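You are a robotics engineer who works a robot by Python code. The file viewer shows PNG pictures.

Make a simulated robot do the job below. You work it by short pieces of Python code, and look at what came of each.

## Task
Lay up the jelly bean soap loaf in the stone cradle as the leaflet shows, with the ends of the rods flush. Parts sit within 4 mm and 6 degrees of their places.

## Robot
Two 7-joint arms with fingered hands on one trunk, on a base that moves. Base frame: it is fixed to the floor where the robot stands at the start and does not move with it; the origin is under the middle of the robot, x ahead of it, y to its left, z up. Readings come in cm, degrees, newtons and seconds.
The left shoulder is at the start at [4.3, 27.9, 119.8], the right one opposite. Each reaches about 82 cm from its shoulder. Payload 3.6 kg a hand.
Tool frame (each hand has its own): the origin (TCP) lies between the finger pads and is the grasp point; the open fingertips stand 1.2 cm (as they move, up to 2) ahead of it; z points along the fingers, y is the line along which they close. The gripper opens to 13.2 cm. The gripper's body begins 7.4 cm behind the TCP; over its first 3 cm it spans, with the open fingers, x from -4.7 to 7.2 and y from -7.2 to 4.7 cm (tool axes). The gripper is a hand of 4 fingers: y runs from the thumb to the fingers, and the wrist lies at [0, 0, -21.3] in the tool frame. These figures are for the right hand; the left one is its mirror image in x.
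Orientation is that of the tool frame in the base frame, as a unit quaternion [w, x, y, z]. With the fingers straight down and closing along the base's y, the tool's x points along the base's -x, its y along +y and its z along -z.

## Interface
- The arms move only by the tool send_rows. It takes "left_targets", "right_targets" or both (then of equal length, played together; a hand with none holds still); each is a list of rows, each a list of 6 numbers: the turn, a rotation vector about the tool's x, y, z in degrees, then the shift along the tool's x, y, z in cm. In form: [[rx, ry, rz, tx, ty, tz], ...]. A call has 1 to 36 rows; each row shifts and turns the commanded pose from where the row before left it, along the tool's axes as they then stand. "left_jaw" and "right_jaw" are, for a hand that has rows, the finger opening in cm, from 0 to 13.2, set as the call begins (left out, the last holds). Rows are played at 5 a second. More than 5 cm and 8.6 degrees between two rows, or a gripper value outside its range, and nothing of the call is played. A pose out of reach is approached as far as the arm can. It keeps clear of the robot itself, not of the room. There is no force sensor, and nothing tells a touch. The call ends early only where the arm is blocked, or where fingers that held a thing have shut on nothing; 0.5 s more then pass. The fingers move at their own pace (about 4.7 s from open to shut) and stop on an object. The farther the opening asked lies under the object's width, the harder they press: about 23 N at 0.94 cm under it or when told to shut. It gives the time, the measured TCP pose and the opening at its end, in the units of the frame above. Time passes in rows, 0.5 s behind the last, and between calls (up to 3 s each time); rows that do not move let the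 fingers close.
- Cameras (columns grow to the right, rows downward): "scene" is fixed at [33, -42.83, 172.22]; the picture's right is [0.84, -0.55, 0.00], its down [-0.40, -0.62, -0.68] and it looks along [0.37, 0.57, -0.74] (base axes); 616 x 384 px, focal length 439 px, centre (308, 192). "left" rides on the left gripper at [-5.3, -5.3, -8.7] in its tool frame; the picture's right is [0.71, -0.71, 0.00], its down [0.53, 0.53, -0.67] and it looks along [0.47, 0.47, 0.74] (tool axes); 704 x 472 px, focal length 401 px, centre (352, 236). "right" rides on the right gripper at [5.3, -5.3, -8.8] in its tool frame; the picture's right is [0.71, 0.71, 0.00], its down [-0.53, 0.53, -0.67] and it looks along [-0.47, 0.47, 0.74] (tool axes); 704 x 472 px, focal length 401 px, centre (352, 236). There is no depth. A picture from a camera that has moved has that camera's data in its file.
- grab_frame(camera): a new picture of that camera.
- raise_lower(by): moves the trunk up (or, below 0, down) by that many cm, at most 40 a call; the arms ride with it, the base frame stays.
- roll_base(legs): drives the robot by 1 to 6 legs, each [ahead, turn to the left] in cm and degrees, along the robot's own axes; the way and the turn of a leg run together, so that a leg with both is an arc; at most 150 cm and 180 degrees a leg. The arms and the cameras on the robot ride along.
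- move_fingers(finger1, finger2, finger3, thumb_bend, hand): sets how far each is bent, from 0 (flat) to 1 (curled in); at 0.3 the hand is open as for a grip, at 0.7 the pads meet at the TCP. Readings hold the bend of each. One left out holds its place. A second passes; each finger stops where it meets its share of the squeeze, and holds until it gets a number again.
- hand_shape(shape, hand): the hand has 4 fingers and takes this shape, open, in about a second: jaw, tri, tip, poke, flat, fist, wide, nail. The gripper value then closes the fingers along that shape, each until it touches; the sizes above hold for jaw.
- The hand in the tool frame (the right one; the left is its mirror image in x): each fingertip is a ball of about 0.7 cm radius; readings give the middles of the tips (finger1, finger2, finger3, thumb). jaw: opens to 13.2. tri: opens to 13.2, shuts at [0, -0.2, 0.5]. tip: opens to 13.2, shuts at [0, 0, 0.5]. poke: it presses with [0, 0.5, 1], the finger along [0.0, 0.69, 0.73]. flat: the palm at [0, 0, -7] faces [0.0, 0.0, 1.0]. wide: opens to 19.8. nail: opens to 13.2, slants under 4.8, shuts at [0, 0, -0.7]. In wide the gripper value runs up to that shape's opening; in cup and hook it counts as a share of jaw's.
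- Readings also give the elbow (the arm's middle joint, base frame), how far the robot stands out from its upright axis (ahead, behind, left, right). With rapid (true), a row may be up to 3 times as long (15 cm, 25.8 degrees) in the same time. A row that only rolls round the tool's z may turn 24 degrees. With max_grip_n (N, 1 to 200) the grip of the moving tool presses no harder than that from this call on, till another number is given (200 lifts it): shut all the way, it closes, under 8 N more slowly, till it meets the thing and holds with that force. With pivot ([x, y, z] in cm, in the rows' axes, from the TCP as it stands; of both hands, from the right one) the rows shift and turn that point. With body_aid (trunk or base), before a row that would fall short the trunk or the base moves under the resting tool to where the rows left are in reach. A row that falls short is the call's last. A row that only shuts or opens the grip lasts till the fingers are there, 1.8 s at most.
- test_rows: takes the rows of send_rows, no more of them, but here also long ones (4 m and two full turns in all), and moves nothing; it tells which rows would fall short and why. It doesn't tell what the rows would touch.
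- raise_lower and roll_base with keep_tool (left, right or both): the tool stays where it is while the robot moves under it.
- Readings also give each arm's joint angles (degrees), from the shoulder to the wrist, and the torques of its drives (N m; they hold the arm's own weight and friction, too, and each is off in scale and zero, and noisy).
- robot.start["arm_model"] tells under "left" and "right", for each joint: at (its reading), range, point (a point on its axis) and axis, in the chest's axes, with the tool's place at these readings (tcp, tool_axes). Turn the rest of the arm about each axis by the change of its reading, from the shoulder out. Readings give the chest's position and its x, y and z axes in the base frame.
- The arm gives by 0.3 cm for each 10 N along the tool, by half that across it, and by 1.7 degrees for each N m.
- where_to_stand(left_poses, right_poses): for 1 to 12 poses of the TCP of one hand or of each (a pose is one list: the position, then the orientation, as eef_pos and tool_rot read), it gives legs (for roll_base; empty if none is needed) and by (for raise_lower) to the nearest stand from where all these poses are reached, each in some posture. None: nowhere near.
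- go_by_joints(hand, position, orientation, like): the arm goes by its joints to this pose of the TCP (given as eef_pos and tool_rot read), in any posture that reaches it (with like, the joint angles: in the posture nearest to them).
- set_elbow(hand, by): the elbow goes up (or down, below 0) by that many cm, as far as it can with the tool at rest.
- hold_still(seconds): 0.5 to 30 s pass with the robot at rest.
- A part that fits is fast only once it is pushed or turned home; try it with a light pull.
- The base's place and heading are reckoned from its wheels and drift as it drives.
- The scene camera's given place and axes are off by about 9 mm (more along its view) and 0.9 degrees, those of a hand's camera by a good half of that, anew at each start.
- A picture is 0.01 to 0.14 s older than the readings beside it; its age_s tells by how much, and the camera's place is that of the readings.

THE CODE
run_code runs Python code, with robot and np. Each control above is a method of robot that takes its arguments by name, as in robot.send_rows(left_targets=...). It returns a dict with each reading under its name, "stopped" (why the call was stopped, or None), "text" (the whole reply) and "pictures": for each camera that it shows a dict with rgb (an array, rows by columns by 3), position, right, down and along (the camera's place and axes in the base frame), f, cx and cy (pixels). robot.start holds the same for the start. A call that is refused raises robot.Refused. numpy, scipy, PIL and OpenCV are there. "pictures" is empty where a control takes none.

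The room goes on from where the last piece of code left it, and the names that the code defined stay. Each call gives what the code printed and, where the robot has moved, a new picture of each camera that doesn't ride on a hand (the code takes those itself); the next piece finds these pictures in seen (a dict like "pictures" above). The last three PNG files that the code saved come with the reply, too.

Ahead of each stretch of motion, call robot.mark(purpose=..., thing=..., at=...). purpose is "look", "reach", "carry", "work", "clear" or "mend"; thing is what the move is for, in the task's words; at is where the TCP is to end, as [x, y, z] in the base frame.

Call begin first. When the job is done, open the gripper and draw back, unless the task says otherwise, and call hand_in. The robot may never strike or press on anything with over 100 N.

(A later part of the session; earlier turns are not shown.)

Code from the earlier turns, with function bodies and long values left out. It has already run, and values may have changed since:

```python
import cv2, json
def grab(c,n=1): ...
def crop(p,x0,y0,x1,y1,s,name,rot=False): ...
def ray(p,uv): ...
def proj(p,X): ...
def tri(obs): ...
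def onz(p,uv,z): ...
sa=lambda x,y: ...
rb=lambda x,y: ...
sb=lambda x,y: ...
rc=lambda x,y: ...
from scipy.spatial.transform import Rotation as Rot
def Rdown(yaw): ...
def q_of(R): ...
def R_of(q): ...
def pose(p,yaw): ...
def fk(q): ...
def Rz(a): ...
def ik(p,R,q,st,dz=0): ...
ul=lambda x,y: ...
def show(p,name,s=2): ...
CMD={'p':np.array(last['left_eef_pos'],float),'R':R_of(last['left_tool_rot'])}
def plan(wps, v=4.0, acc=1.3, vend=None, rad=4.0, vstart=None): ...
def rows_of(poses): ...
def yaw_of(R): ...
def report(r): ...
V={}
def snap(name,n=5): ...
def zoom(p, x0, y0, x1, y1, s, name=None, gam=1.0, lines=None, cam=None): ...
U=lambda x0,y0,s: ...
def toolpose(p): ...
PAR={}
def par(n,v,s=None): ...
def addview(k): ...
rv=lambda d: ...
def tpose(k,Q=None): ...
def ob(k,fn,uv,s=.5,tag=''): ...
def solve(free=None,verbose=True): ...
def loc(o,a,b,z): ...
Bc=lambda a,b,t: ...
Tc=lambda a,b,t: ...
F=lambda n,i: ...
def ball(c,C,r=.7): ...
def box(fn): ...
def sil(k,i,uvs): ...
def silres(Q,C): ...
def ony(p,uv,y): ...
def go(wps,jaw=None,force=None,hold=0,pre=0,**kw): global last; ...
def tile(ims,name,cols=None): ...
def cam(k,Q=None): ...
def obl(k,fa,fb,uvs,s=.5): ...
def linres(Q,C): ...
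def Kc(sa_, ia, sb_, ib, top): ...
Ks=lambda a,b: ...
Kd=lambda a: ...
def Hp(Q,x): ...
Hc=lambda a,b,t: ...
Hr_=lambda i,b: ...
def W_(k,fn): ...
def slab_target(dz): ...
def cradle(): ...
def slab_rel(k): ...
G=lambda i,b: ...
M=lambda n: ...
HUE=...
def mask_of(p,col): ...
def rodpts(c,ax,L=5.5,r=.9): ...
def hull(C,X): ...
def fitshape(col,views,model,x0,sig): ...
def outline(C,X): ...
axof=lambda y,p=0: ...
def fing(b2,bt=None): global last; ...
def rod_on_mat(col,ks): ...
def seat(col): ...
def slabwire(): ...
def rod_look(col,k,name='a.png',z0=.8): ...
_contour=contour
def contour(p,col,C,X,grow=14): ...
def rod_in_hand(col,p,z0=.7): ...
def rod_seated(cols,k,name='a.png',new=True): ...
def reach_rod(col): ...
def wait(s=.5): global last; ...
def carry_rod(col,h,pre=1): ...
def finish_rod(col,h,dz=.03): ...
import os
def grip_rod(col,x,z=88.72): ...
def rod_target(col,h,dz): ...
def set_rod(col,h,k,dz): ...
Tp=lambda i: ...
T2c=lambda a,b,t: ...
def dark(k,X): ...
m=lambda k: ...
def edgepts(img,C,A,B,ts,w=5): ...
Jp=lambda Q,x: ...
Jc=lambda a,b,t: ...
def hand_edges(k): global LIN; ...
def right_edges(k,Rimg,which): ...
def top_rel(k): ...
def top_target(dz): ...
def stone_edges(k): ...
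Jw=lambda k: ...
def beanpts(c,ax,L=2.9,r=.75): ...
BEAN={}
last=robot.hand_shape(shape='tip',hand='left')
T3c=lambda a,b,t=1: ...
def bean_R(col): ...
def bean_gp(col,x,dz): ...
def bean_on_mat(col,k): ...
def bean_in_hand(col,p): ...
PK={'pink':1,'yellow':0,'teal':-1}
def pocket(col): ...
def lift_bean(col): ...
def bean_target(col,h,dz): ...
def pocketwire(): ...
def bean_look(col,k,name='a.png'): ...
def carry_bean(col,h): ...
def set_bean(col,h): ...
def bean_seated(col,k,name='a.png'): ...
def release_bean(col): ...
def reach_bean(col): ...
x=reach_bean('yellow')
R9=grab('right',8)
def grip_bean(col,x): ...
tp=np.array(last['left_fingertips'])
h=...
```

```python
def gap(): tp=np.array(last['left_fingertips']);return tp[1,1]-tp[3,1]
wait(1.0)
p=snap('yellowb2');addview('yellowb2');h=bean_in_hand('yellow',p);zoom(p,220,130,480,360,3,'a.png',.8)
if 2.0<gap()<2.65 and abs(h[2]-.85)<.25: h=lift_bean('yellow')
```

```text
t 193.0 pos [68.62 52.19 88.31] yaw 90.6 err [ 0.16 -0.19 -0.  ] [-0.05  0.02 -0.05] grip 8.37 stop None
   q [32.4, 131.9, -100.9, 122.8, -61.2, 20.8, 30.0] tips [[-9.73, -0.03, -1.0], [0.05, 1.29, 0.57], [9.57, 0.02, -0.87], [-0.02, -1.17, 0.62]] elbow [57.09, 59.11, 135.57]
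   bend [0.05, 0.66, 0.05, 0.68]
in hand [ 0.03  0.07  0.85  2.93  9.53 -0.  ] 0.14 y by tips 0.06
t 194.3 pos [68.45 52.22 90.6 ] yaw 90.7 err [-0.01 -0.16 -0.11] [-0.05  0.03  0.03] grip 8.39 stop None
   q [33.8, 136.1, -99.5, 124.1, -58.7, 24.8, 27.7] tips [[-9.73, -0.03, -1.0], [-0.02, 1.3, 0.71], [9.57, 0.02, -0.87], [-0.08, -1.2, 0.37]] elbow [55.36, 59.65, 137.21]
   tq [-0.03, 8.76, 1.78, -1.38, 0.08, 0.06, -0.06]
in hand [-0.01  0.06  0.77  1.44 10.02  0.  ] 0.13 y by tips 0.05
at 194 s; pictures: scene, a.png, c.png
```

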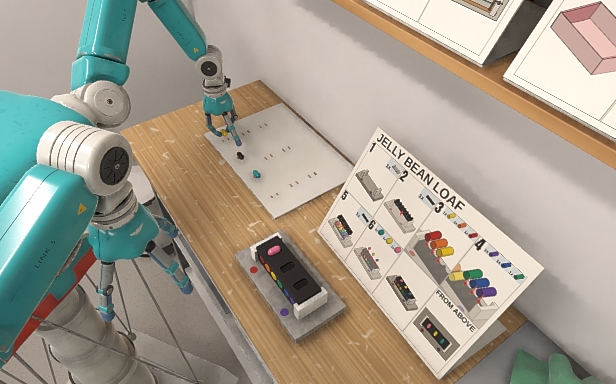

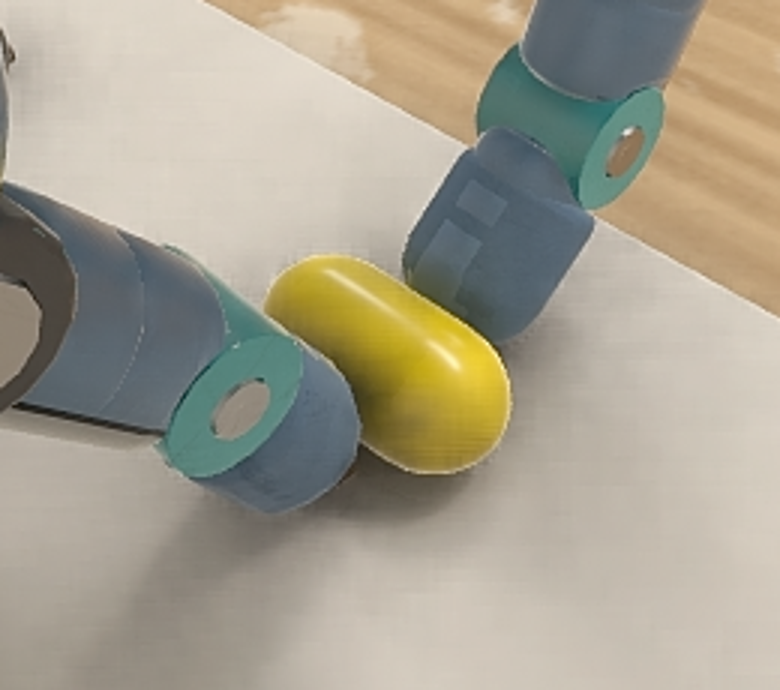

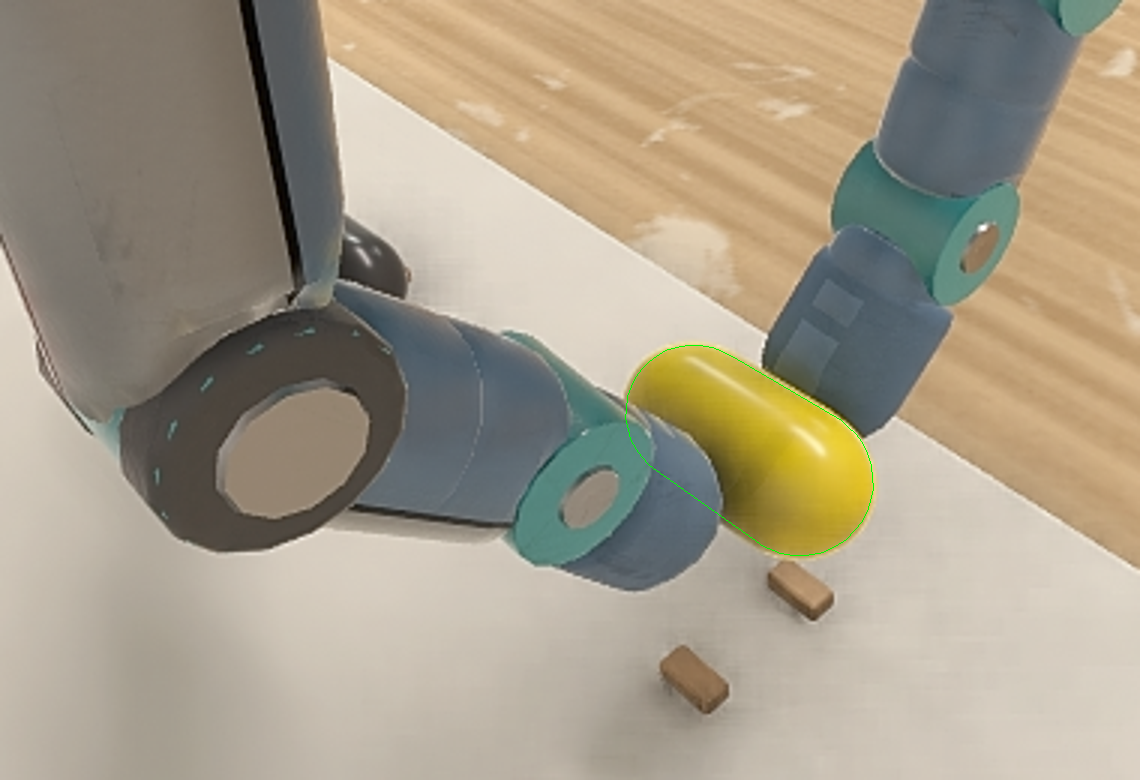

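```python
hy=np.array([0,.06,.79,-1.,7.]);carry_bean('yellow',hy);h=bean_look('yellow','yellowb4')
R9=grab('right',10);t,R=tpose('yellowb4')
zoom(R9,230,170,340,260,9,'b.png',.8,[outline(cam('R'),beanpts(t+R@hy[:3],R@axof(hy[3],hy[4]),2.95,.7))],cam('R'))
for pit in(2,4,7,10,13):
    print(pit,*fitshape('yellow',[(V['yellowb4'],cam('tool'))],lambda x:beanpts(x[:3],axof(x[3],pit),2.95+2*x[4],.7+x[4]),[0,.05,.78,0,.01],[.2,.04,.2,10,.025]))
```

```text
t 199.1 pos [58.05  1.61 96.66] yaw -0.1 err [ 0.08 -0.01  0.02] [-0.23  0.01  0.14] grip 8.39 stop None
   q [64.5, 54.2, -54.4, 99.0, -92.1, 94.1, 21.8] tips [[-9.73, -0.03, -1.0], [-0.02, 1.3, 0.71], [9.57, 0.02, -0.87], [-0.08, -1.2, 0.37]] elbow [68.15, 29.72, 114.82]
   tq [13.54, 5.37, 5.66, 0.99, 0.11, -0.11, 0.01]
in hand [0.   0.05 0.79 2.33 9.99 0.01] 0.12 y by tips 0.05
bean - seat [-0.05  0.17  3.04] yaw -3.1
2 [ 0.02  0.09  0.82 -1.16 -0.02] 0.3203008489921101
4 [ 0.01  0.09  0.82 -0.22 -0.01] 0.2653841516752693
7 [0.01 0.07 0.81 1.13 0.  ] 0.17793458003258256
10 [0.   0.05 0.79 2.43 0.01] 0.11969256592807037
13 [-0.01  0.03  0.76  3.72  0.02] 0.1394953847203278
at 199 s; pictures: scene, a.png, b.png
```

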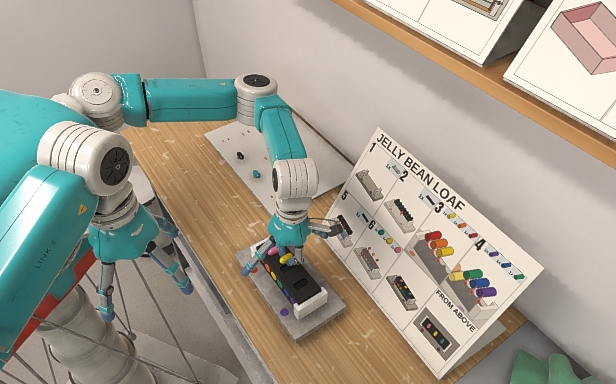

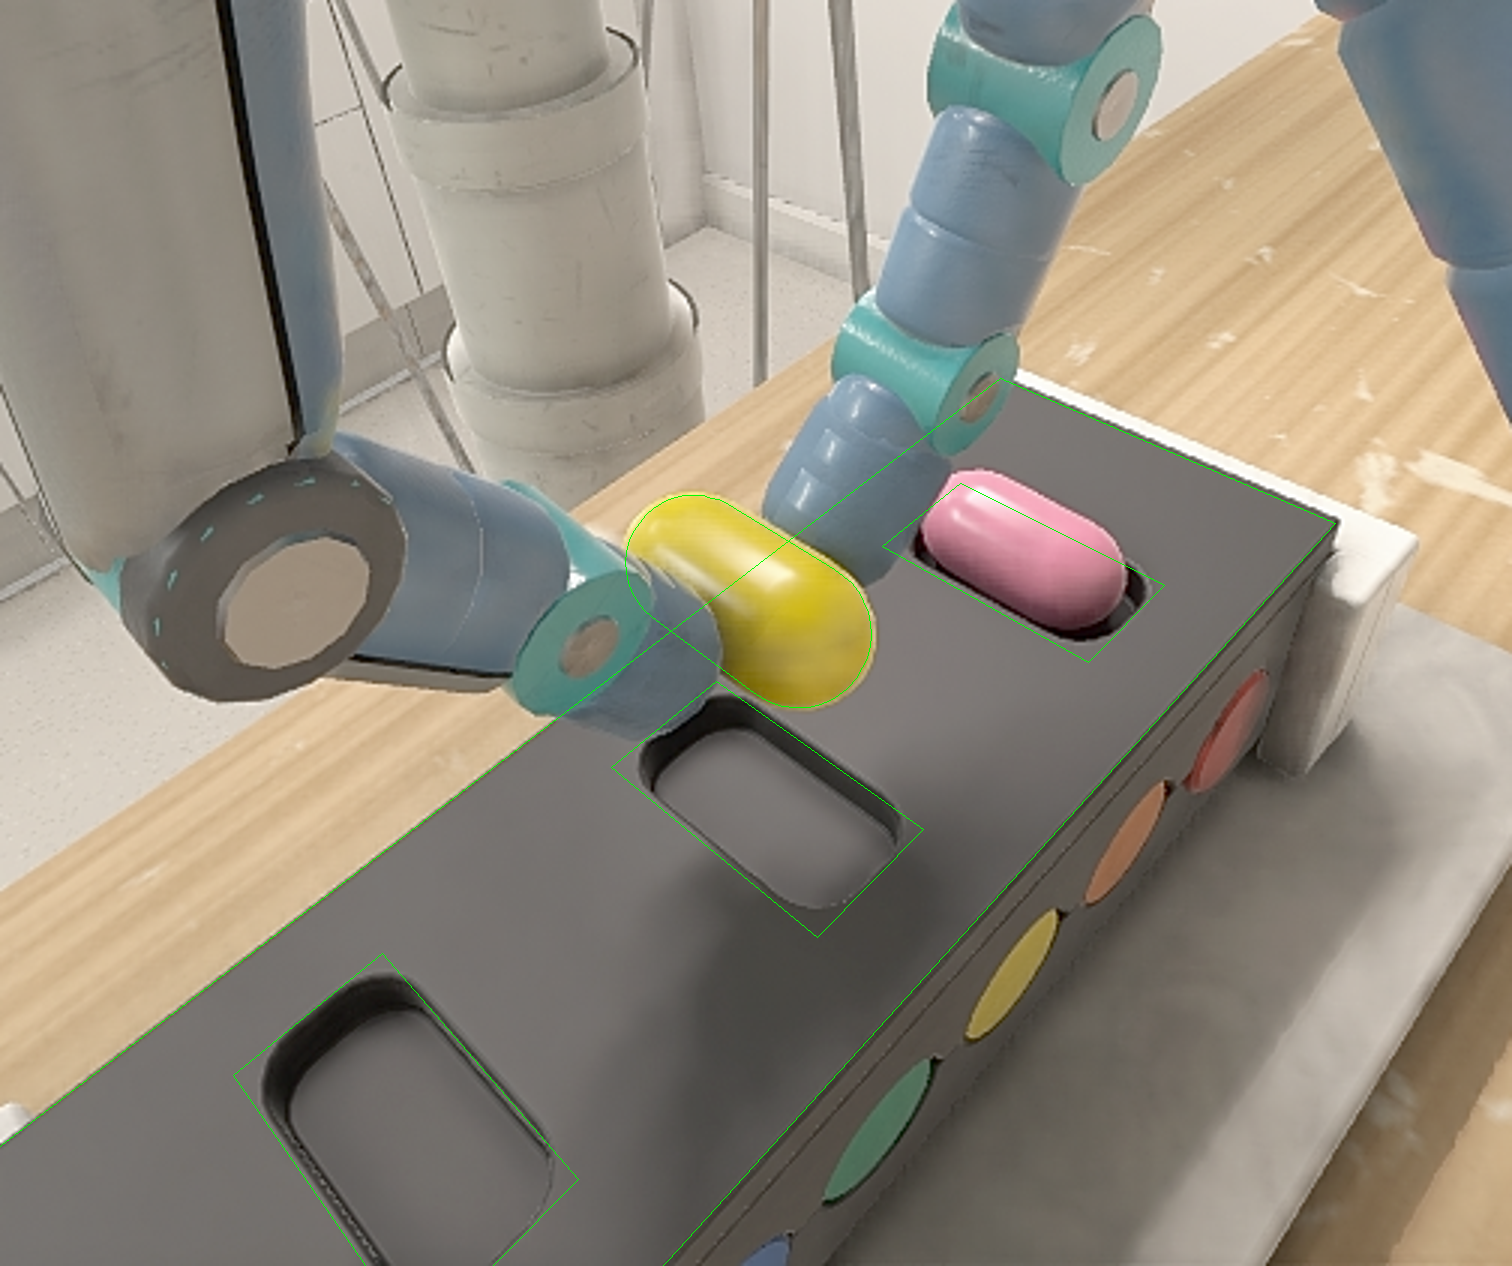

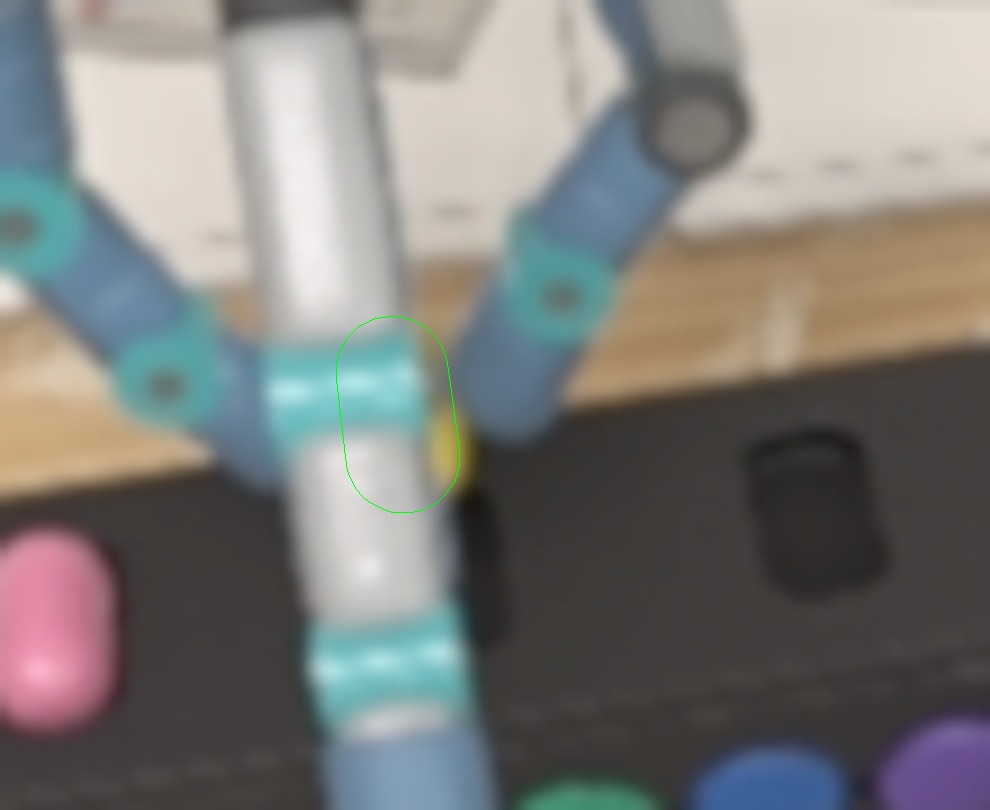

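```python
def set_bean(col,h,dz=0):
    k=col+'b4';pt,R=bean_target(col,h,dz);off=(tpose(k)[0]-V[k]['cp'])*.6+np.array([.05,-.08,-.05])*.4;print('off',off)
    go([(pt-off+[0,0,1.2],R),(pt-off,R)],v=.8,acc=.5,vend=.15,rad=.5)
    return bean_look(col,col+'b5','b.png')
h=set_bean('yellow',np.array([0,.06,.8,1.3,7.5]),.03)
t,R=tpose('yellowb5');e=t+R@h[:3]-pocket('yellow')
if np.abs(e[:2]).max()<.17: release_bean('yellow');os.remove('b.png')
```

```text
off [ 0.08 -0.03 -0.02]
t 201.0 pos [58.11  1.39 94.26] yaw 1.9 err [ 0.07 -0.09  0.17] [-0.04  0.09 -0.11] grip 8.4 stop None
   q [62.6, 53.0, -55.5, 97.4, -93.9, 91.9, 22.5] tips [[-9.73, -0.03, -1.0], [-0.04, 1.25, 0.56], [9.57, 0.02, -0.87], [0.05, -1.34, 0.47]] elbow [68.06, 29.81, 113.62]
   tq [12.92, 3.77, 4.93, 0.5, 0.0, -0.11, -0.07]
in hand [-0.08 -0.03  0.76  3.54  9.97  0.01] 0.18 y by tips -0.05
bean - seat [ 0.09 -0.17  0.67] yaw -2.3
t 202.1 pos [58.21  1.41 94.24] yaw 1.9 err [ 0.17 -0.07  0.15] [-0.04  0.09 -0.11] grip 2.44 stop None
   q [62.5, 53.0, -55.6, 97.4, -94.0, 91.8, 22.5] tips [[-9.73, -0.03, -1.0], [0.01, 1.92, 0.51], [9.57, 0.02, -0.87], [-0.05, -2.07, 0.6]] elbow [68.33, 29.62, 113.71]
   tq [12.67, 4.19, 5.07, 1.33, -0.04, -0.11, -0.04]
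yellow off pocket [-0.12  0.02 -0.02  1.49  0.03] 0.24
at 202 s; pictures: scene, a.png
```

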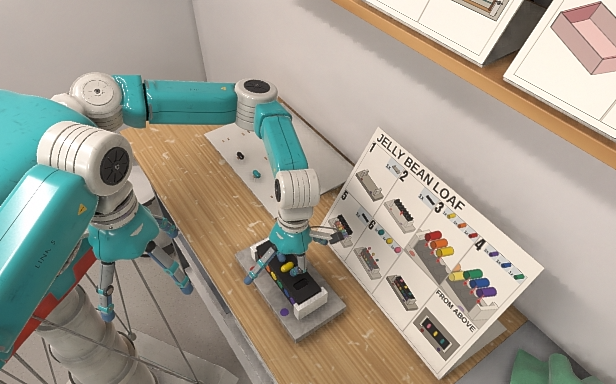

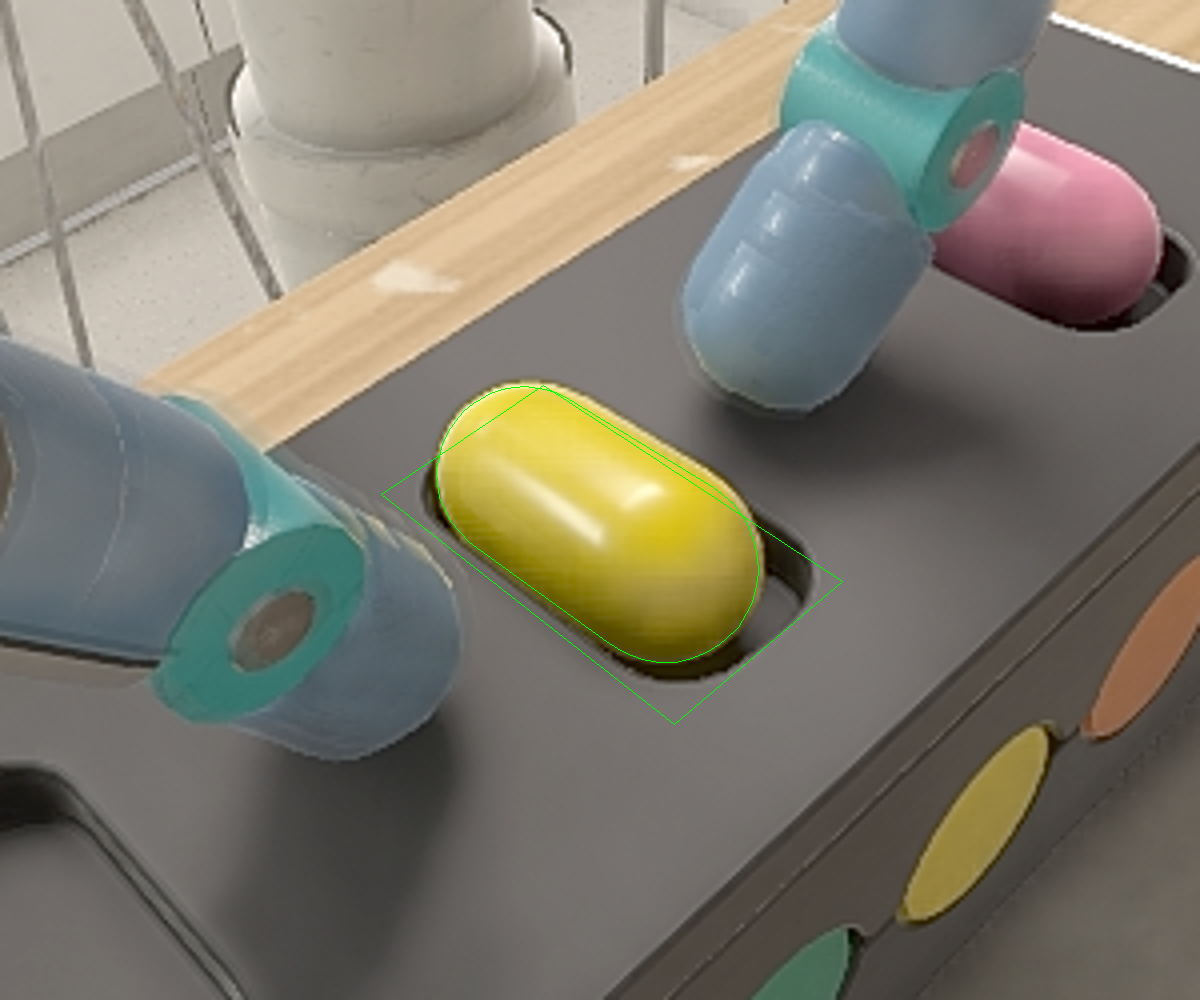

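```python
HUE['teal']=(88,10,45);BEAN['teal'][:2]=[68.74,34.24]
x=reach_bean('teal')
hs=cv2.cvtColor(V['tealb1']['rgb'][::-1,::-1].copy(),cv2.COLOR_RGB2HSV);print(hs[300,352],hs[290,330],hs[325,365],hs[310,340],hs[165,420],hs[295,250])
```

```text
every row is in reach
left fingertips at the last pose, as now bent (base frame): [[68.7, 43.8, 92.5], [66.6, 34.2, 90.4], [68.9, 24.6, 91.1], [71.0, 34.3, 90.4]]
t 206.8 pos [68.91 34.33 90.7 ] yaw 90.7 err [ 0.25 -0.01 -0.21] [-0.11  0.14  0.03] grip 2.94 stop None
   q [25.6, 113.3, -55.5, 127.7, -88.6, 56.9, 86.1] tips [[-9.61, -0.03, -0.83], [-0.05, 2.07, 0.48], [9.57, 0.02, -0.87], [0.0, -2.06, 0.54]] elbow [63.94, 55.68, 129.51]
   tq [3.86, 8.99, 3.77, -0.62, -0.1, 0.06, -0.02]
teal [68.93 34.32 87.55 92.61 -0.  ] 0.15
[ 89 185  95] [ 88 124  84] [ 87 109  82] [ 88 118  80] [92 83 89] [ 85 106 115]
at 207 s; pictures: scene, b.png
```

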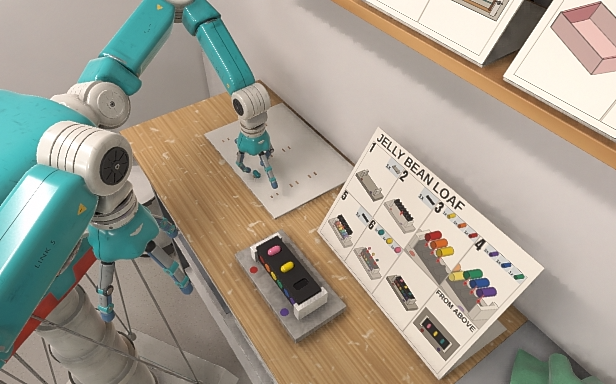

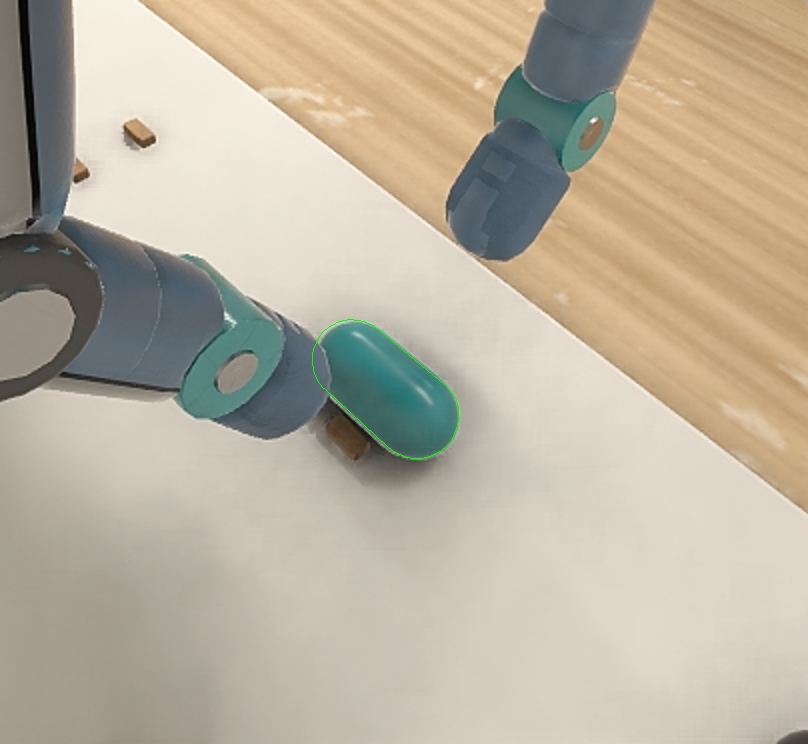

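```python
def contour(p,col,C,X,grow=14):
    c=_contour(p,col,C,X,grow);T=cam('tool');o=T['position']
    d=T['along']+np.outer((c[:,0]-352)/400.6,T['right'])+np.outer((c[:,1]-236)/400.6,T['down']);d/=np.linalg.norm(d,axis=1)[:,None]
    keep=np.linalg.norm(np.cross(p['tips'][3]+[0,-.15,-.15]-o,d),axis=1)>.9
    if col=='teal': keep&=np.linalg.norm(np.cross(p['tips'][3]+[0,-1.05,-1.45]-o,d),axis=1)>1.1
    return c[keep]
x[:2]=[68.87,34.3]
k='tealb1';off=(tpose(k)[0]-V[k]['cp'])*[.7,.7,.5];print(off)
go([(bean_gp('teal',x,0.02)-off,bean_R('teal'))],v=1,acc=.6,vend=.25)
fing(.72,.675)
if gap()>2.6: wait(1.0)
p=snap('tealb2');addview('tealb2');h=bean_in_hand('teal',p);zoom(p,220,130,480,360,3,'a.png',.8)
if 2.0<gap()<2.65 and abs(h[2]-.85)<.3: h=lift_bean('teal')
```

```text
[ 0.15 -0.03 -0.08]
t 208.3 pos [68.7  34.19 88.3 ] yaw 90.7 err [-0.02 -0.11 -0.11] [-0.19  0.05  0.03] grip 2.94 stop None
   q [23.8, 109.6, -56.6, 126.4, -93.1, 55.8, 88.3] tips [[-9.61, -0.03, -0.83], [-0.05, 2.07, 0.48], [9.57, 0.02, -0.87], [0.0, -2.06, 0.54]] elbow [64.83, 55.08, 127.7]
   tq [4.03, 9.53, 3.8, 0.26, -0.05, 0.06, 0.01]
t 209.6 pos [68.69 34.19 88.32] yaw 90.7 err [-0.03 -0.11 -0.09] [-0.11  0.14  0.03] grip 8.38 stop None
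   q [23.8, 109.7, -56.6, 126.4, -93.1, 55.8, 88.3] tips [[-9.61, -0.03, -0.83], [-0.01, 1.69, 0.55], [9.57, 0.02, -0.87], [0.03, -1.51, 0.45]] elbow [64.77, 55.36, 127.69]
   bend [0.05, 0.64, 0.05, 0.65] tq [4.24, 9.91, 3.8, 0.08, 0.02, 0.13, -0.02]
t 210.6 pos [68.76 34.19 88.62] yaw 90.7 err [ 0.04 -0.11  0.21] [-0.19  0.05  0.03] grip 8.32 stop None
   q [23.8, 109.7, -56.6, 126.4, -93.1, 55.8, 88.2] tips [[-9.61, -0.03, -0.83], [-0.04, 1.32, 0.6], [9.57, 0.02, -0.87], [-0.05, -1.23, 0.54]] elbow [64.77, 55.36, 127.69]
   bend [0.05, 0.66, 0.05, 0.68]
in hand [0.05 0.04 0.86 2.44 5.26 0.03] 0.2 y by tips 0.05
t 211.9 pos [68.71 34.31 90.76] yaw 90.7 err [-0.01  0.01 -0.05] [-0.11  0.14  0.03] grip 8.3 stop None
   q [25.1, 113.3, -55.2, 127.9, -88.8, 56.7, 86.3] tips [[-9.61, -0.03, -0.83], [0.07, 1.3, 0.76], [9.57, 0.02, -0.87], [-0.02, -1.08, 0.54]] elbow [64.09, 55.4, 129.21]
   tq [4.64, 9.65, 4.12, 0.01, -0.07, 0.12, -0.04]
in hand [0.02 0.1  0.89 3.06 6.23 0.03] 0.2 y by tips 0.11
at 212 s; pictures: scene, a.png, c.png
```

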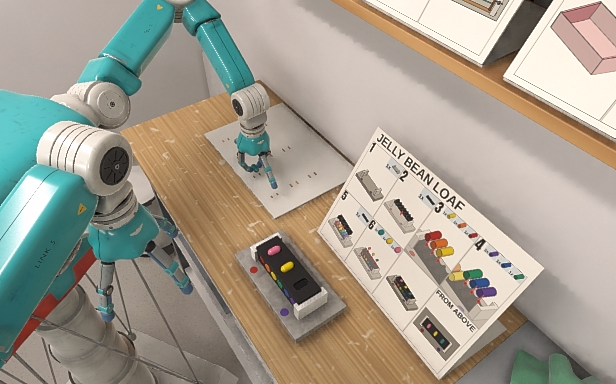

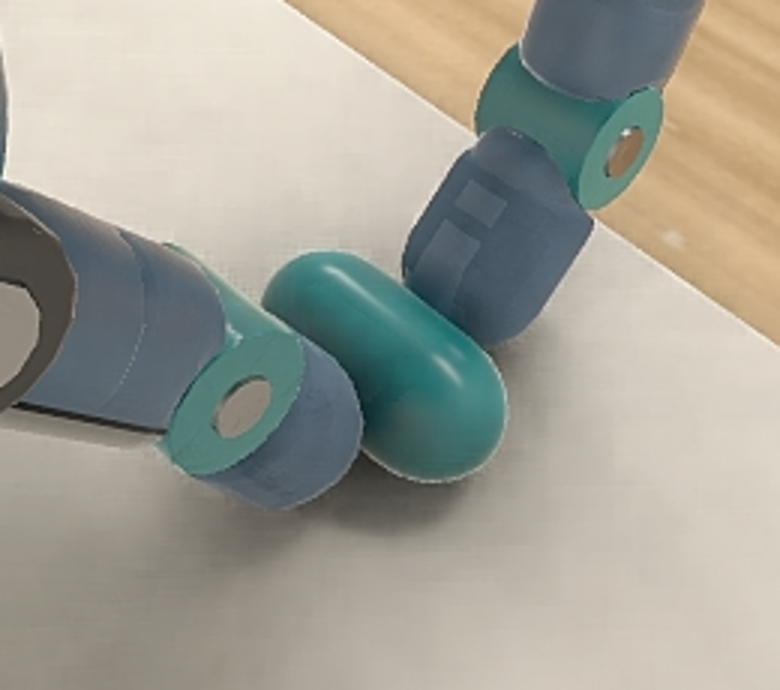

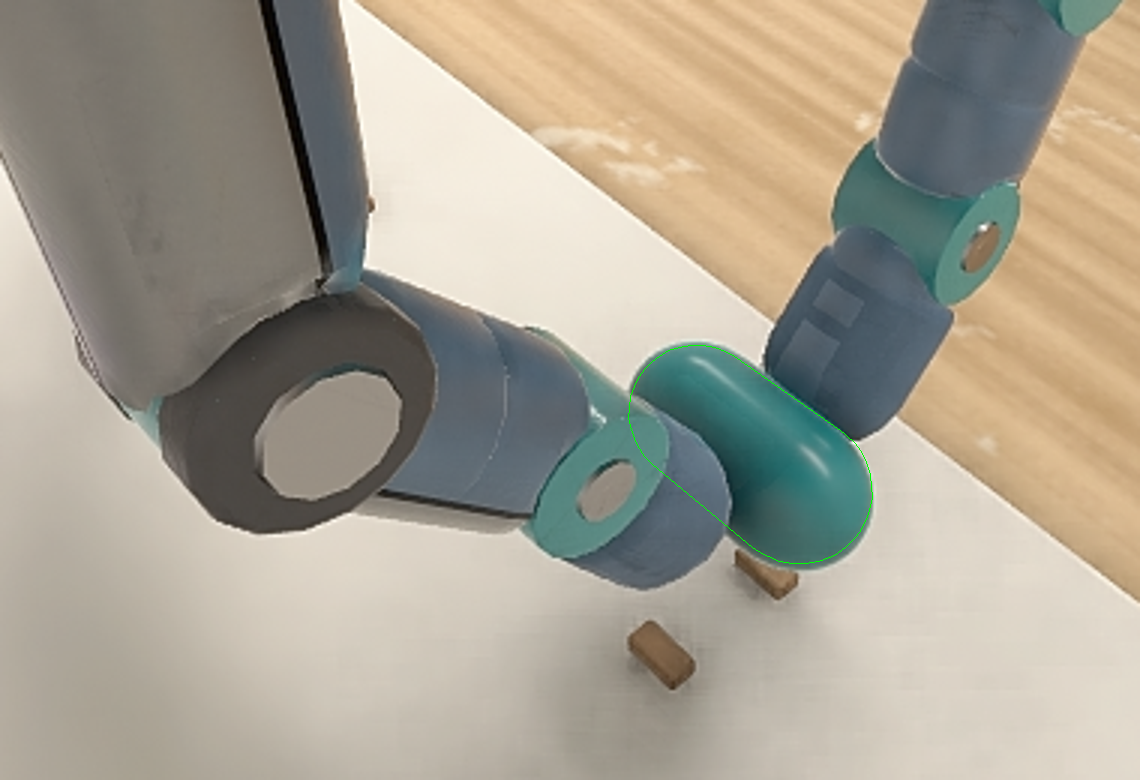

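```python
ht=np.array([.02,.08,.87,-1.,-3.]);carry_bean('teal',ht);h=bean_look('teal','tealb4')
for pit in(-6,-3,0,3,6):
    print(pit,*fitshape('teal',[(V['tealb4'],cam('tool'))],lambda x:beanpts(x[:3],axof(x[3],pit),2.95+2*x[4],.7+x[4]),[0,h[1],.85,0,.01],[.2,.04,.2,10,.025]))
```

```text
t 216.4 pos [57.98 -3.65 96.61] yaw -0.3 err [ 0.07 -0.25 -0.03] [ 0.07 -0.1  -0.1 ] grip 8.3 stop None
   q [72.5, 45.2, -61.3, 90.3, -100.2, 96.0, 23.7] tips [[-9.61, -0.03, -0.83], [0.07, 1.3, 0.76], [9.57, 0.02, -0.87], [-0.02, -1.08, 0.54]] elbow [65.95, 23.86, 116.13]
   tq [14.74, 4.5, 5.3, 1.1, -0.07, -0.08, 0.02]
in hand [0.02 0.1  0.9  4.35 5.53 0.03] 0.28 y by tips 0.11
bean - seat [-0.09 -0.06  2.86] yaw -5.5
-6 [ 0.06  0.12  0.95 -0.38 -0.  ] 0.3140189751410398
-3 [ 0.04  0.13  0.95  1.99 -0.01] 0.2706866281825094
0 [ 0.03  0.12  0.93  3.38 -0.  ] 0.22561947225541418
3 [0.02 0.1  0.91 4.57 0.01] 0.24239376981448096
6 [0.01 0.09 0.89 5.05 0.03] 0.28296530970479095
at 216 s; pictures: scene, a.png
```

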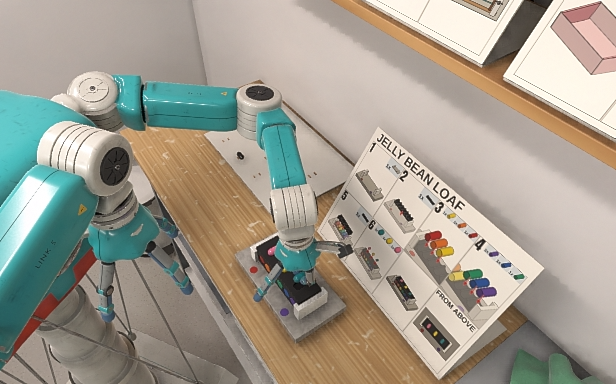

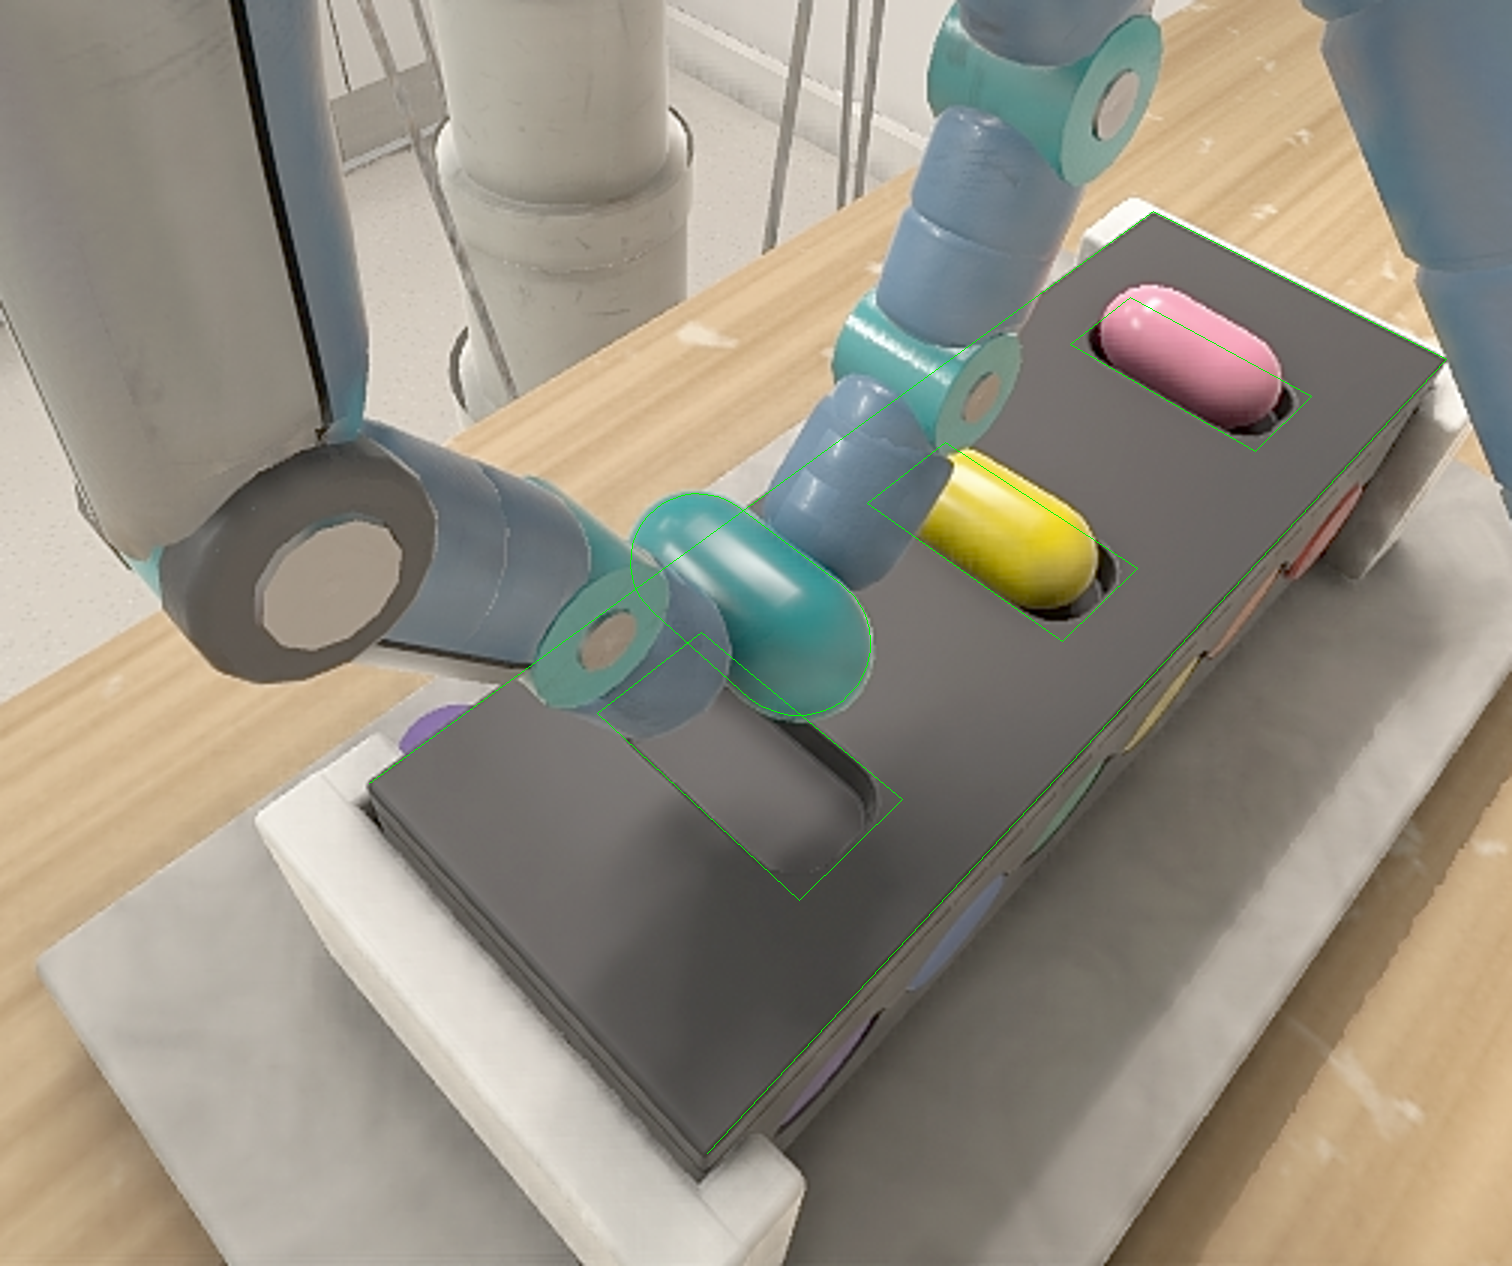

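```python
h=set_bean('teal',np.array([.04,.11,.92,.7,-3.5]),.0)
t,R=tpose('tealb5');e=t+R@h[:3]-pocket('teal')
if np.abs(e[:2]).max()<.19: release_bean('teal');os.remove('b.png')
```

```text
off [ 0.05 -0.19 -0.06]
t 218.3 pos [58.13 -3.48 94.24] yaw 1.3 err [ 0.11 -0.06  0.14] [ 0.    0.18 -0.2 ] grip 8.33 stop None
   q [70.5, 44.6, -62.6, 90.1, -102.5, 93.8, 25.1] tips [[-9.61, -0.03, -0.83], [-0.05, 1.21, 0.61], [9.57, 0.02, -0.87], [0.0, -1.37, 0.64]] elbow [65.89, 23.92, 114.99]
   tq [13.5, 3.6, 4.82, 1.21, 0.02, -0.22, -0.08]
in hand [-0.01 -0.09  0.86  2.18  0.77  0.02] 0.26 y by tips -0.08
bean - seat [ 0.12 -0.07  0.52] yaw -1.7
t 219.2 pos [57.95 -3.42 94.17] yaw 1.3 err [-0.07 -0.    0.07] [ 0.12  0.18 -0.2 ] grip 2.62 stop None
   q [70.4, 44.6, -62.6, 90.1, -102.5, 93.7, 25.1] tips [[-9.61, -0.03, -0.83], [0.04, 1.77, 0.54], [9.57, 0.02, -0.87], [0.06, -2.07, 0.52]] elbow [65.89, 23.92, 114.99]
   tq [13.56, 3.82, 5.06, 1.09, -0.1, -0.1, 0.05]
teal off pocket [-0.06  0.01 -0.    2.11  0.03] 0.23
at 219 s; pictures: scene, a.png
```

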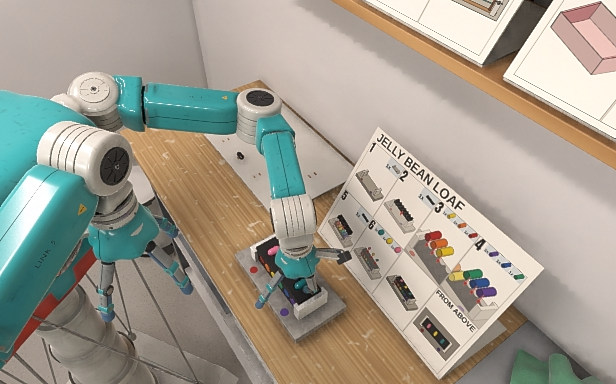

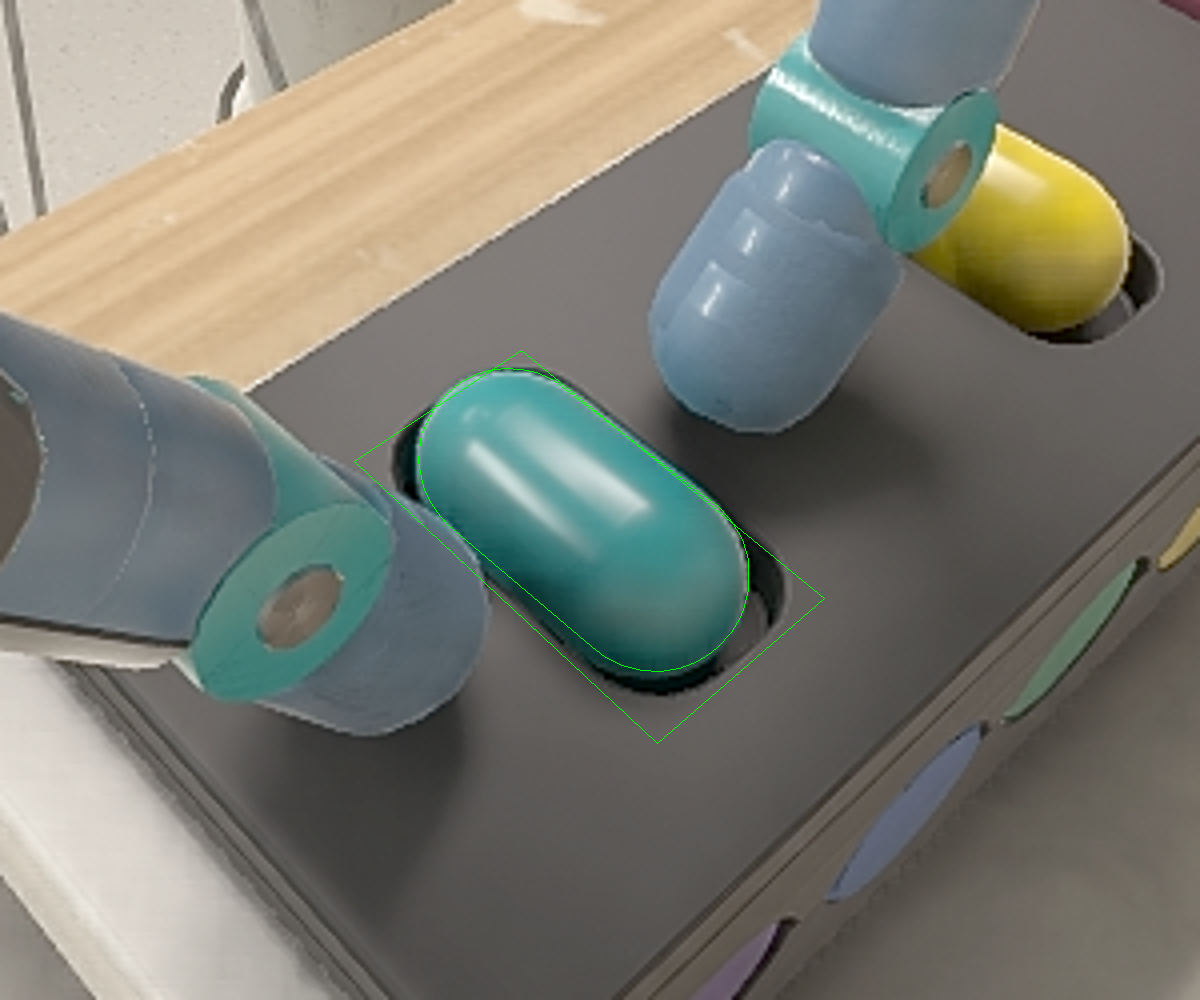

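```python
robot.mark(purpose='clear',thing='jelly bean soap loaf',at=[59.5,-3,111])
p0=CMD['p'].copy();w=[(p0+[0,0,6],CMD['R']),((59.5,-3,111),0.)]
print(robot.test_rows(left_targets=rows_of(plan(w)))['text'][:120])
go(w,jaw=13.2,v=2.5,acc=.6,vstart=.8)
wait(2.0)
p=snap('end',8);addview('end')
for col in('pink','teal'): bean_seated(col,'end',None)
bean_seated('yellow','end',None)
for col,ks in [('pink',['end','yellowb4','tealb4']),('yellow',['end','yellowb6']),('teal',['end','tealb6'])]:
    print(col,*fitshape(col,[(V[k],cam(k)) for k in ks],lambda x:beanpts(pocket(col)+x[:3],axof(.76+x[3]),2.95+2*x[4],.7+x[4]),[0,0,0,0,.02],[.3,.3,.2,8,.03]))
zoom(p,190,230,520,472,4,'a.png',.65,pocketwire()[3:],cam('end'))
R9=grab('right',8);zoom(R9,170,100,500,330,4,'b.png',.7)
Se=grab('scene',8);crop(Se,190,90,400,350,5,'c.png')
```

```text
every row is in reach
left fingertips at the last pose, as now bent (base frame): [[69.2, -3.1, 111.9], [59.6, -1.3, 110
t 222.0 pos [ 59.69  -3.12 110.77] yaw 0.1 err [ 0.19 -0.12 -0.23] [-0.11 -0.11  0.11] grip 13.12 stop None
   q [91.5, 52.6, -66.0, 84.4, -81.0, 100.8, 19.2] tips [[-9.61, -0.03, -0.83], [0.01, 7.17, 0.5], [9.57, 0.02, -0.87], [0.01, -7.28, 0.51]] elbow [66.0, 24.19, 126.55]
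   tq [14.8, 3.78, 5.41, -0.55, -0.04, 0.05, 0.01]
t 224.0 pos [ 59.67  -3.11 110.77] yaw 0.1 err [ 0.17 -0.11 -0.23] [-0.11 -0.11  0.11] grip 13.12 stop None
   q [91.5, 52.5, -65.9, 84.4, -81.0, 100.8, 19.2] tips [[-9.61, -0.03, -0.83], [0.01, 7.17, 0.5], [9.57, 0.02, -0.87], [0.01, -7.28, 0.51]] elbow [66.0, 24.19, 126.55]
   bend [0.05, 0.3, 0.05, 0.3]
pink off pocket [-0.14  0.14  0.01 -0.21  0.08] 0.18
teal off pocket [ 0.02 -0.08 -0.    0.52  0.06] 0.23
yellow off pocket [-0.07 -0.07 -0.    1.26 -0.  ] 0.26
pink [-0.15  0.18  0.01 -0.77  0.05] 0.235266256818108
yellow [-0.01 -0.08  0.12  1.77  0.  ] 0.29538374566049513
teal [ 0.05 -0.09  0.19  1.43  0.02] 0.2929384595655516
at 224 s; pictures: scene, a.png, b.png, c.png
```

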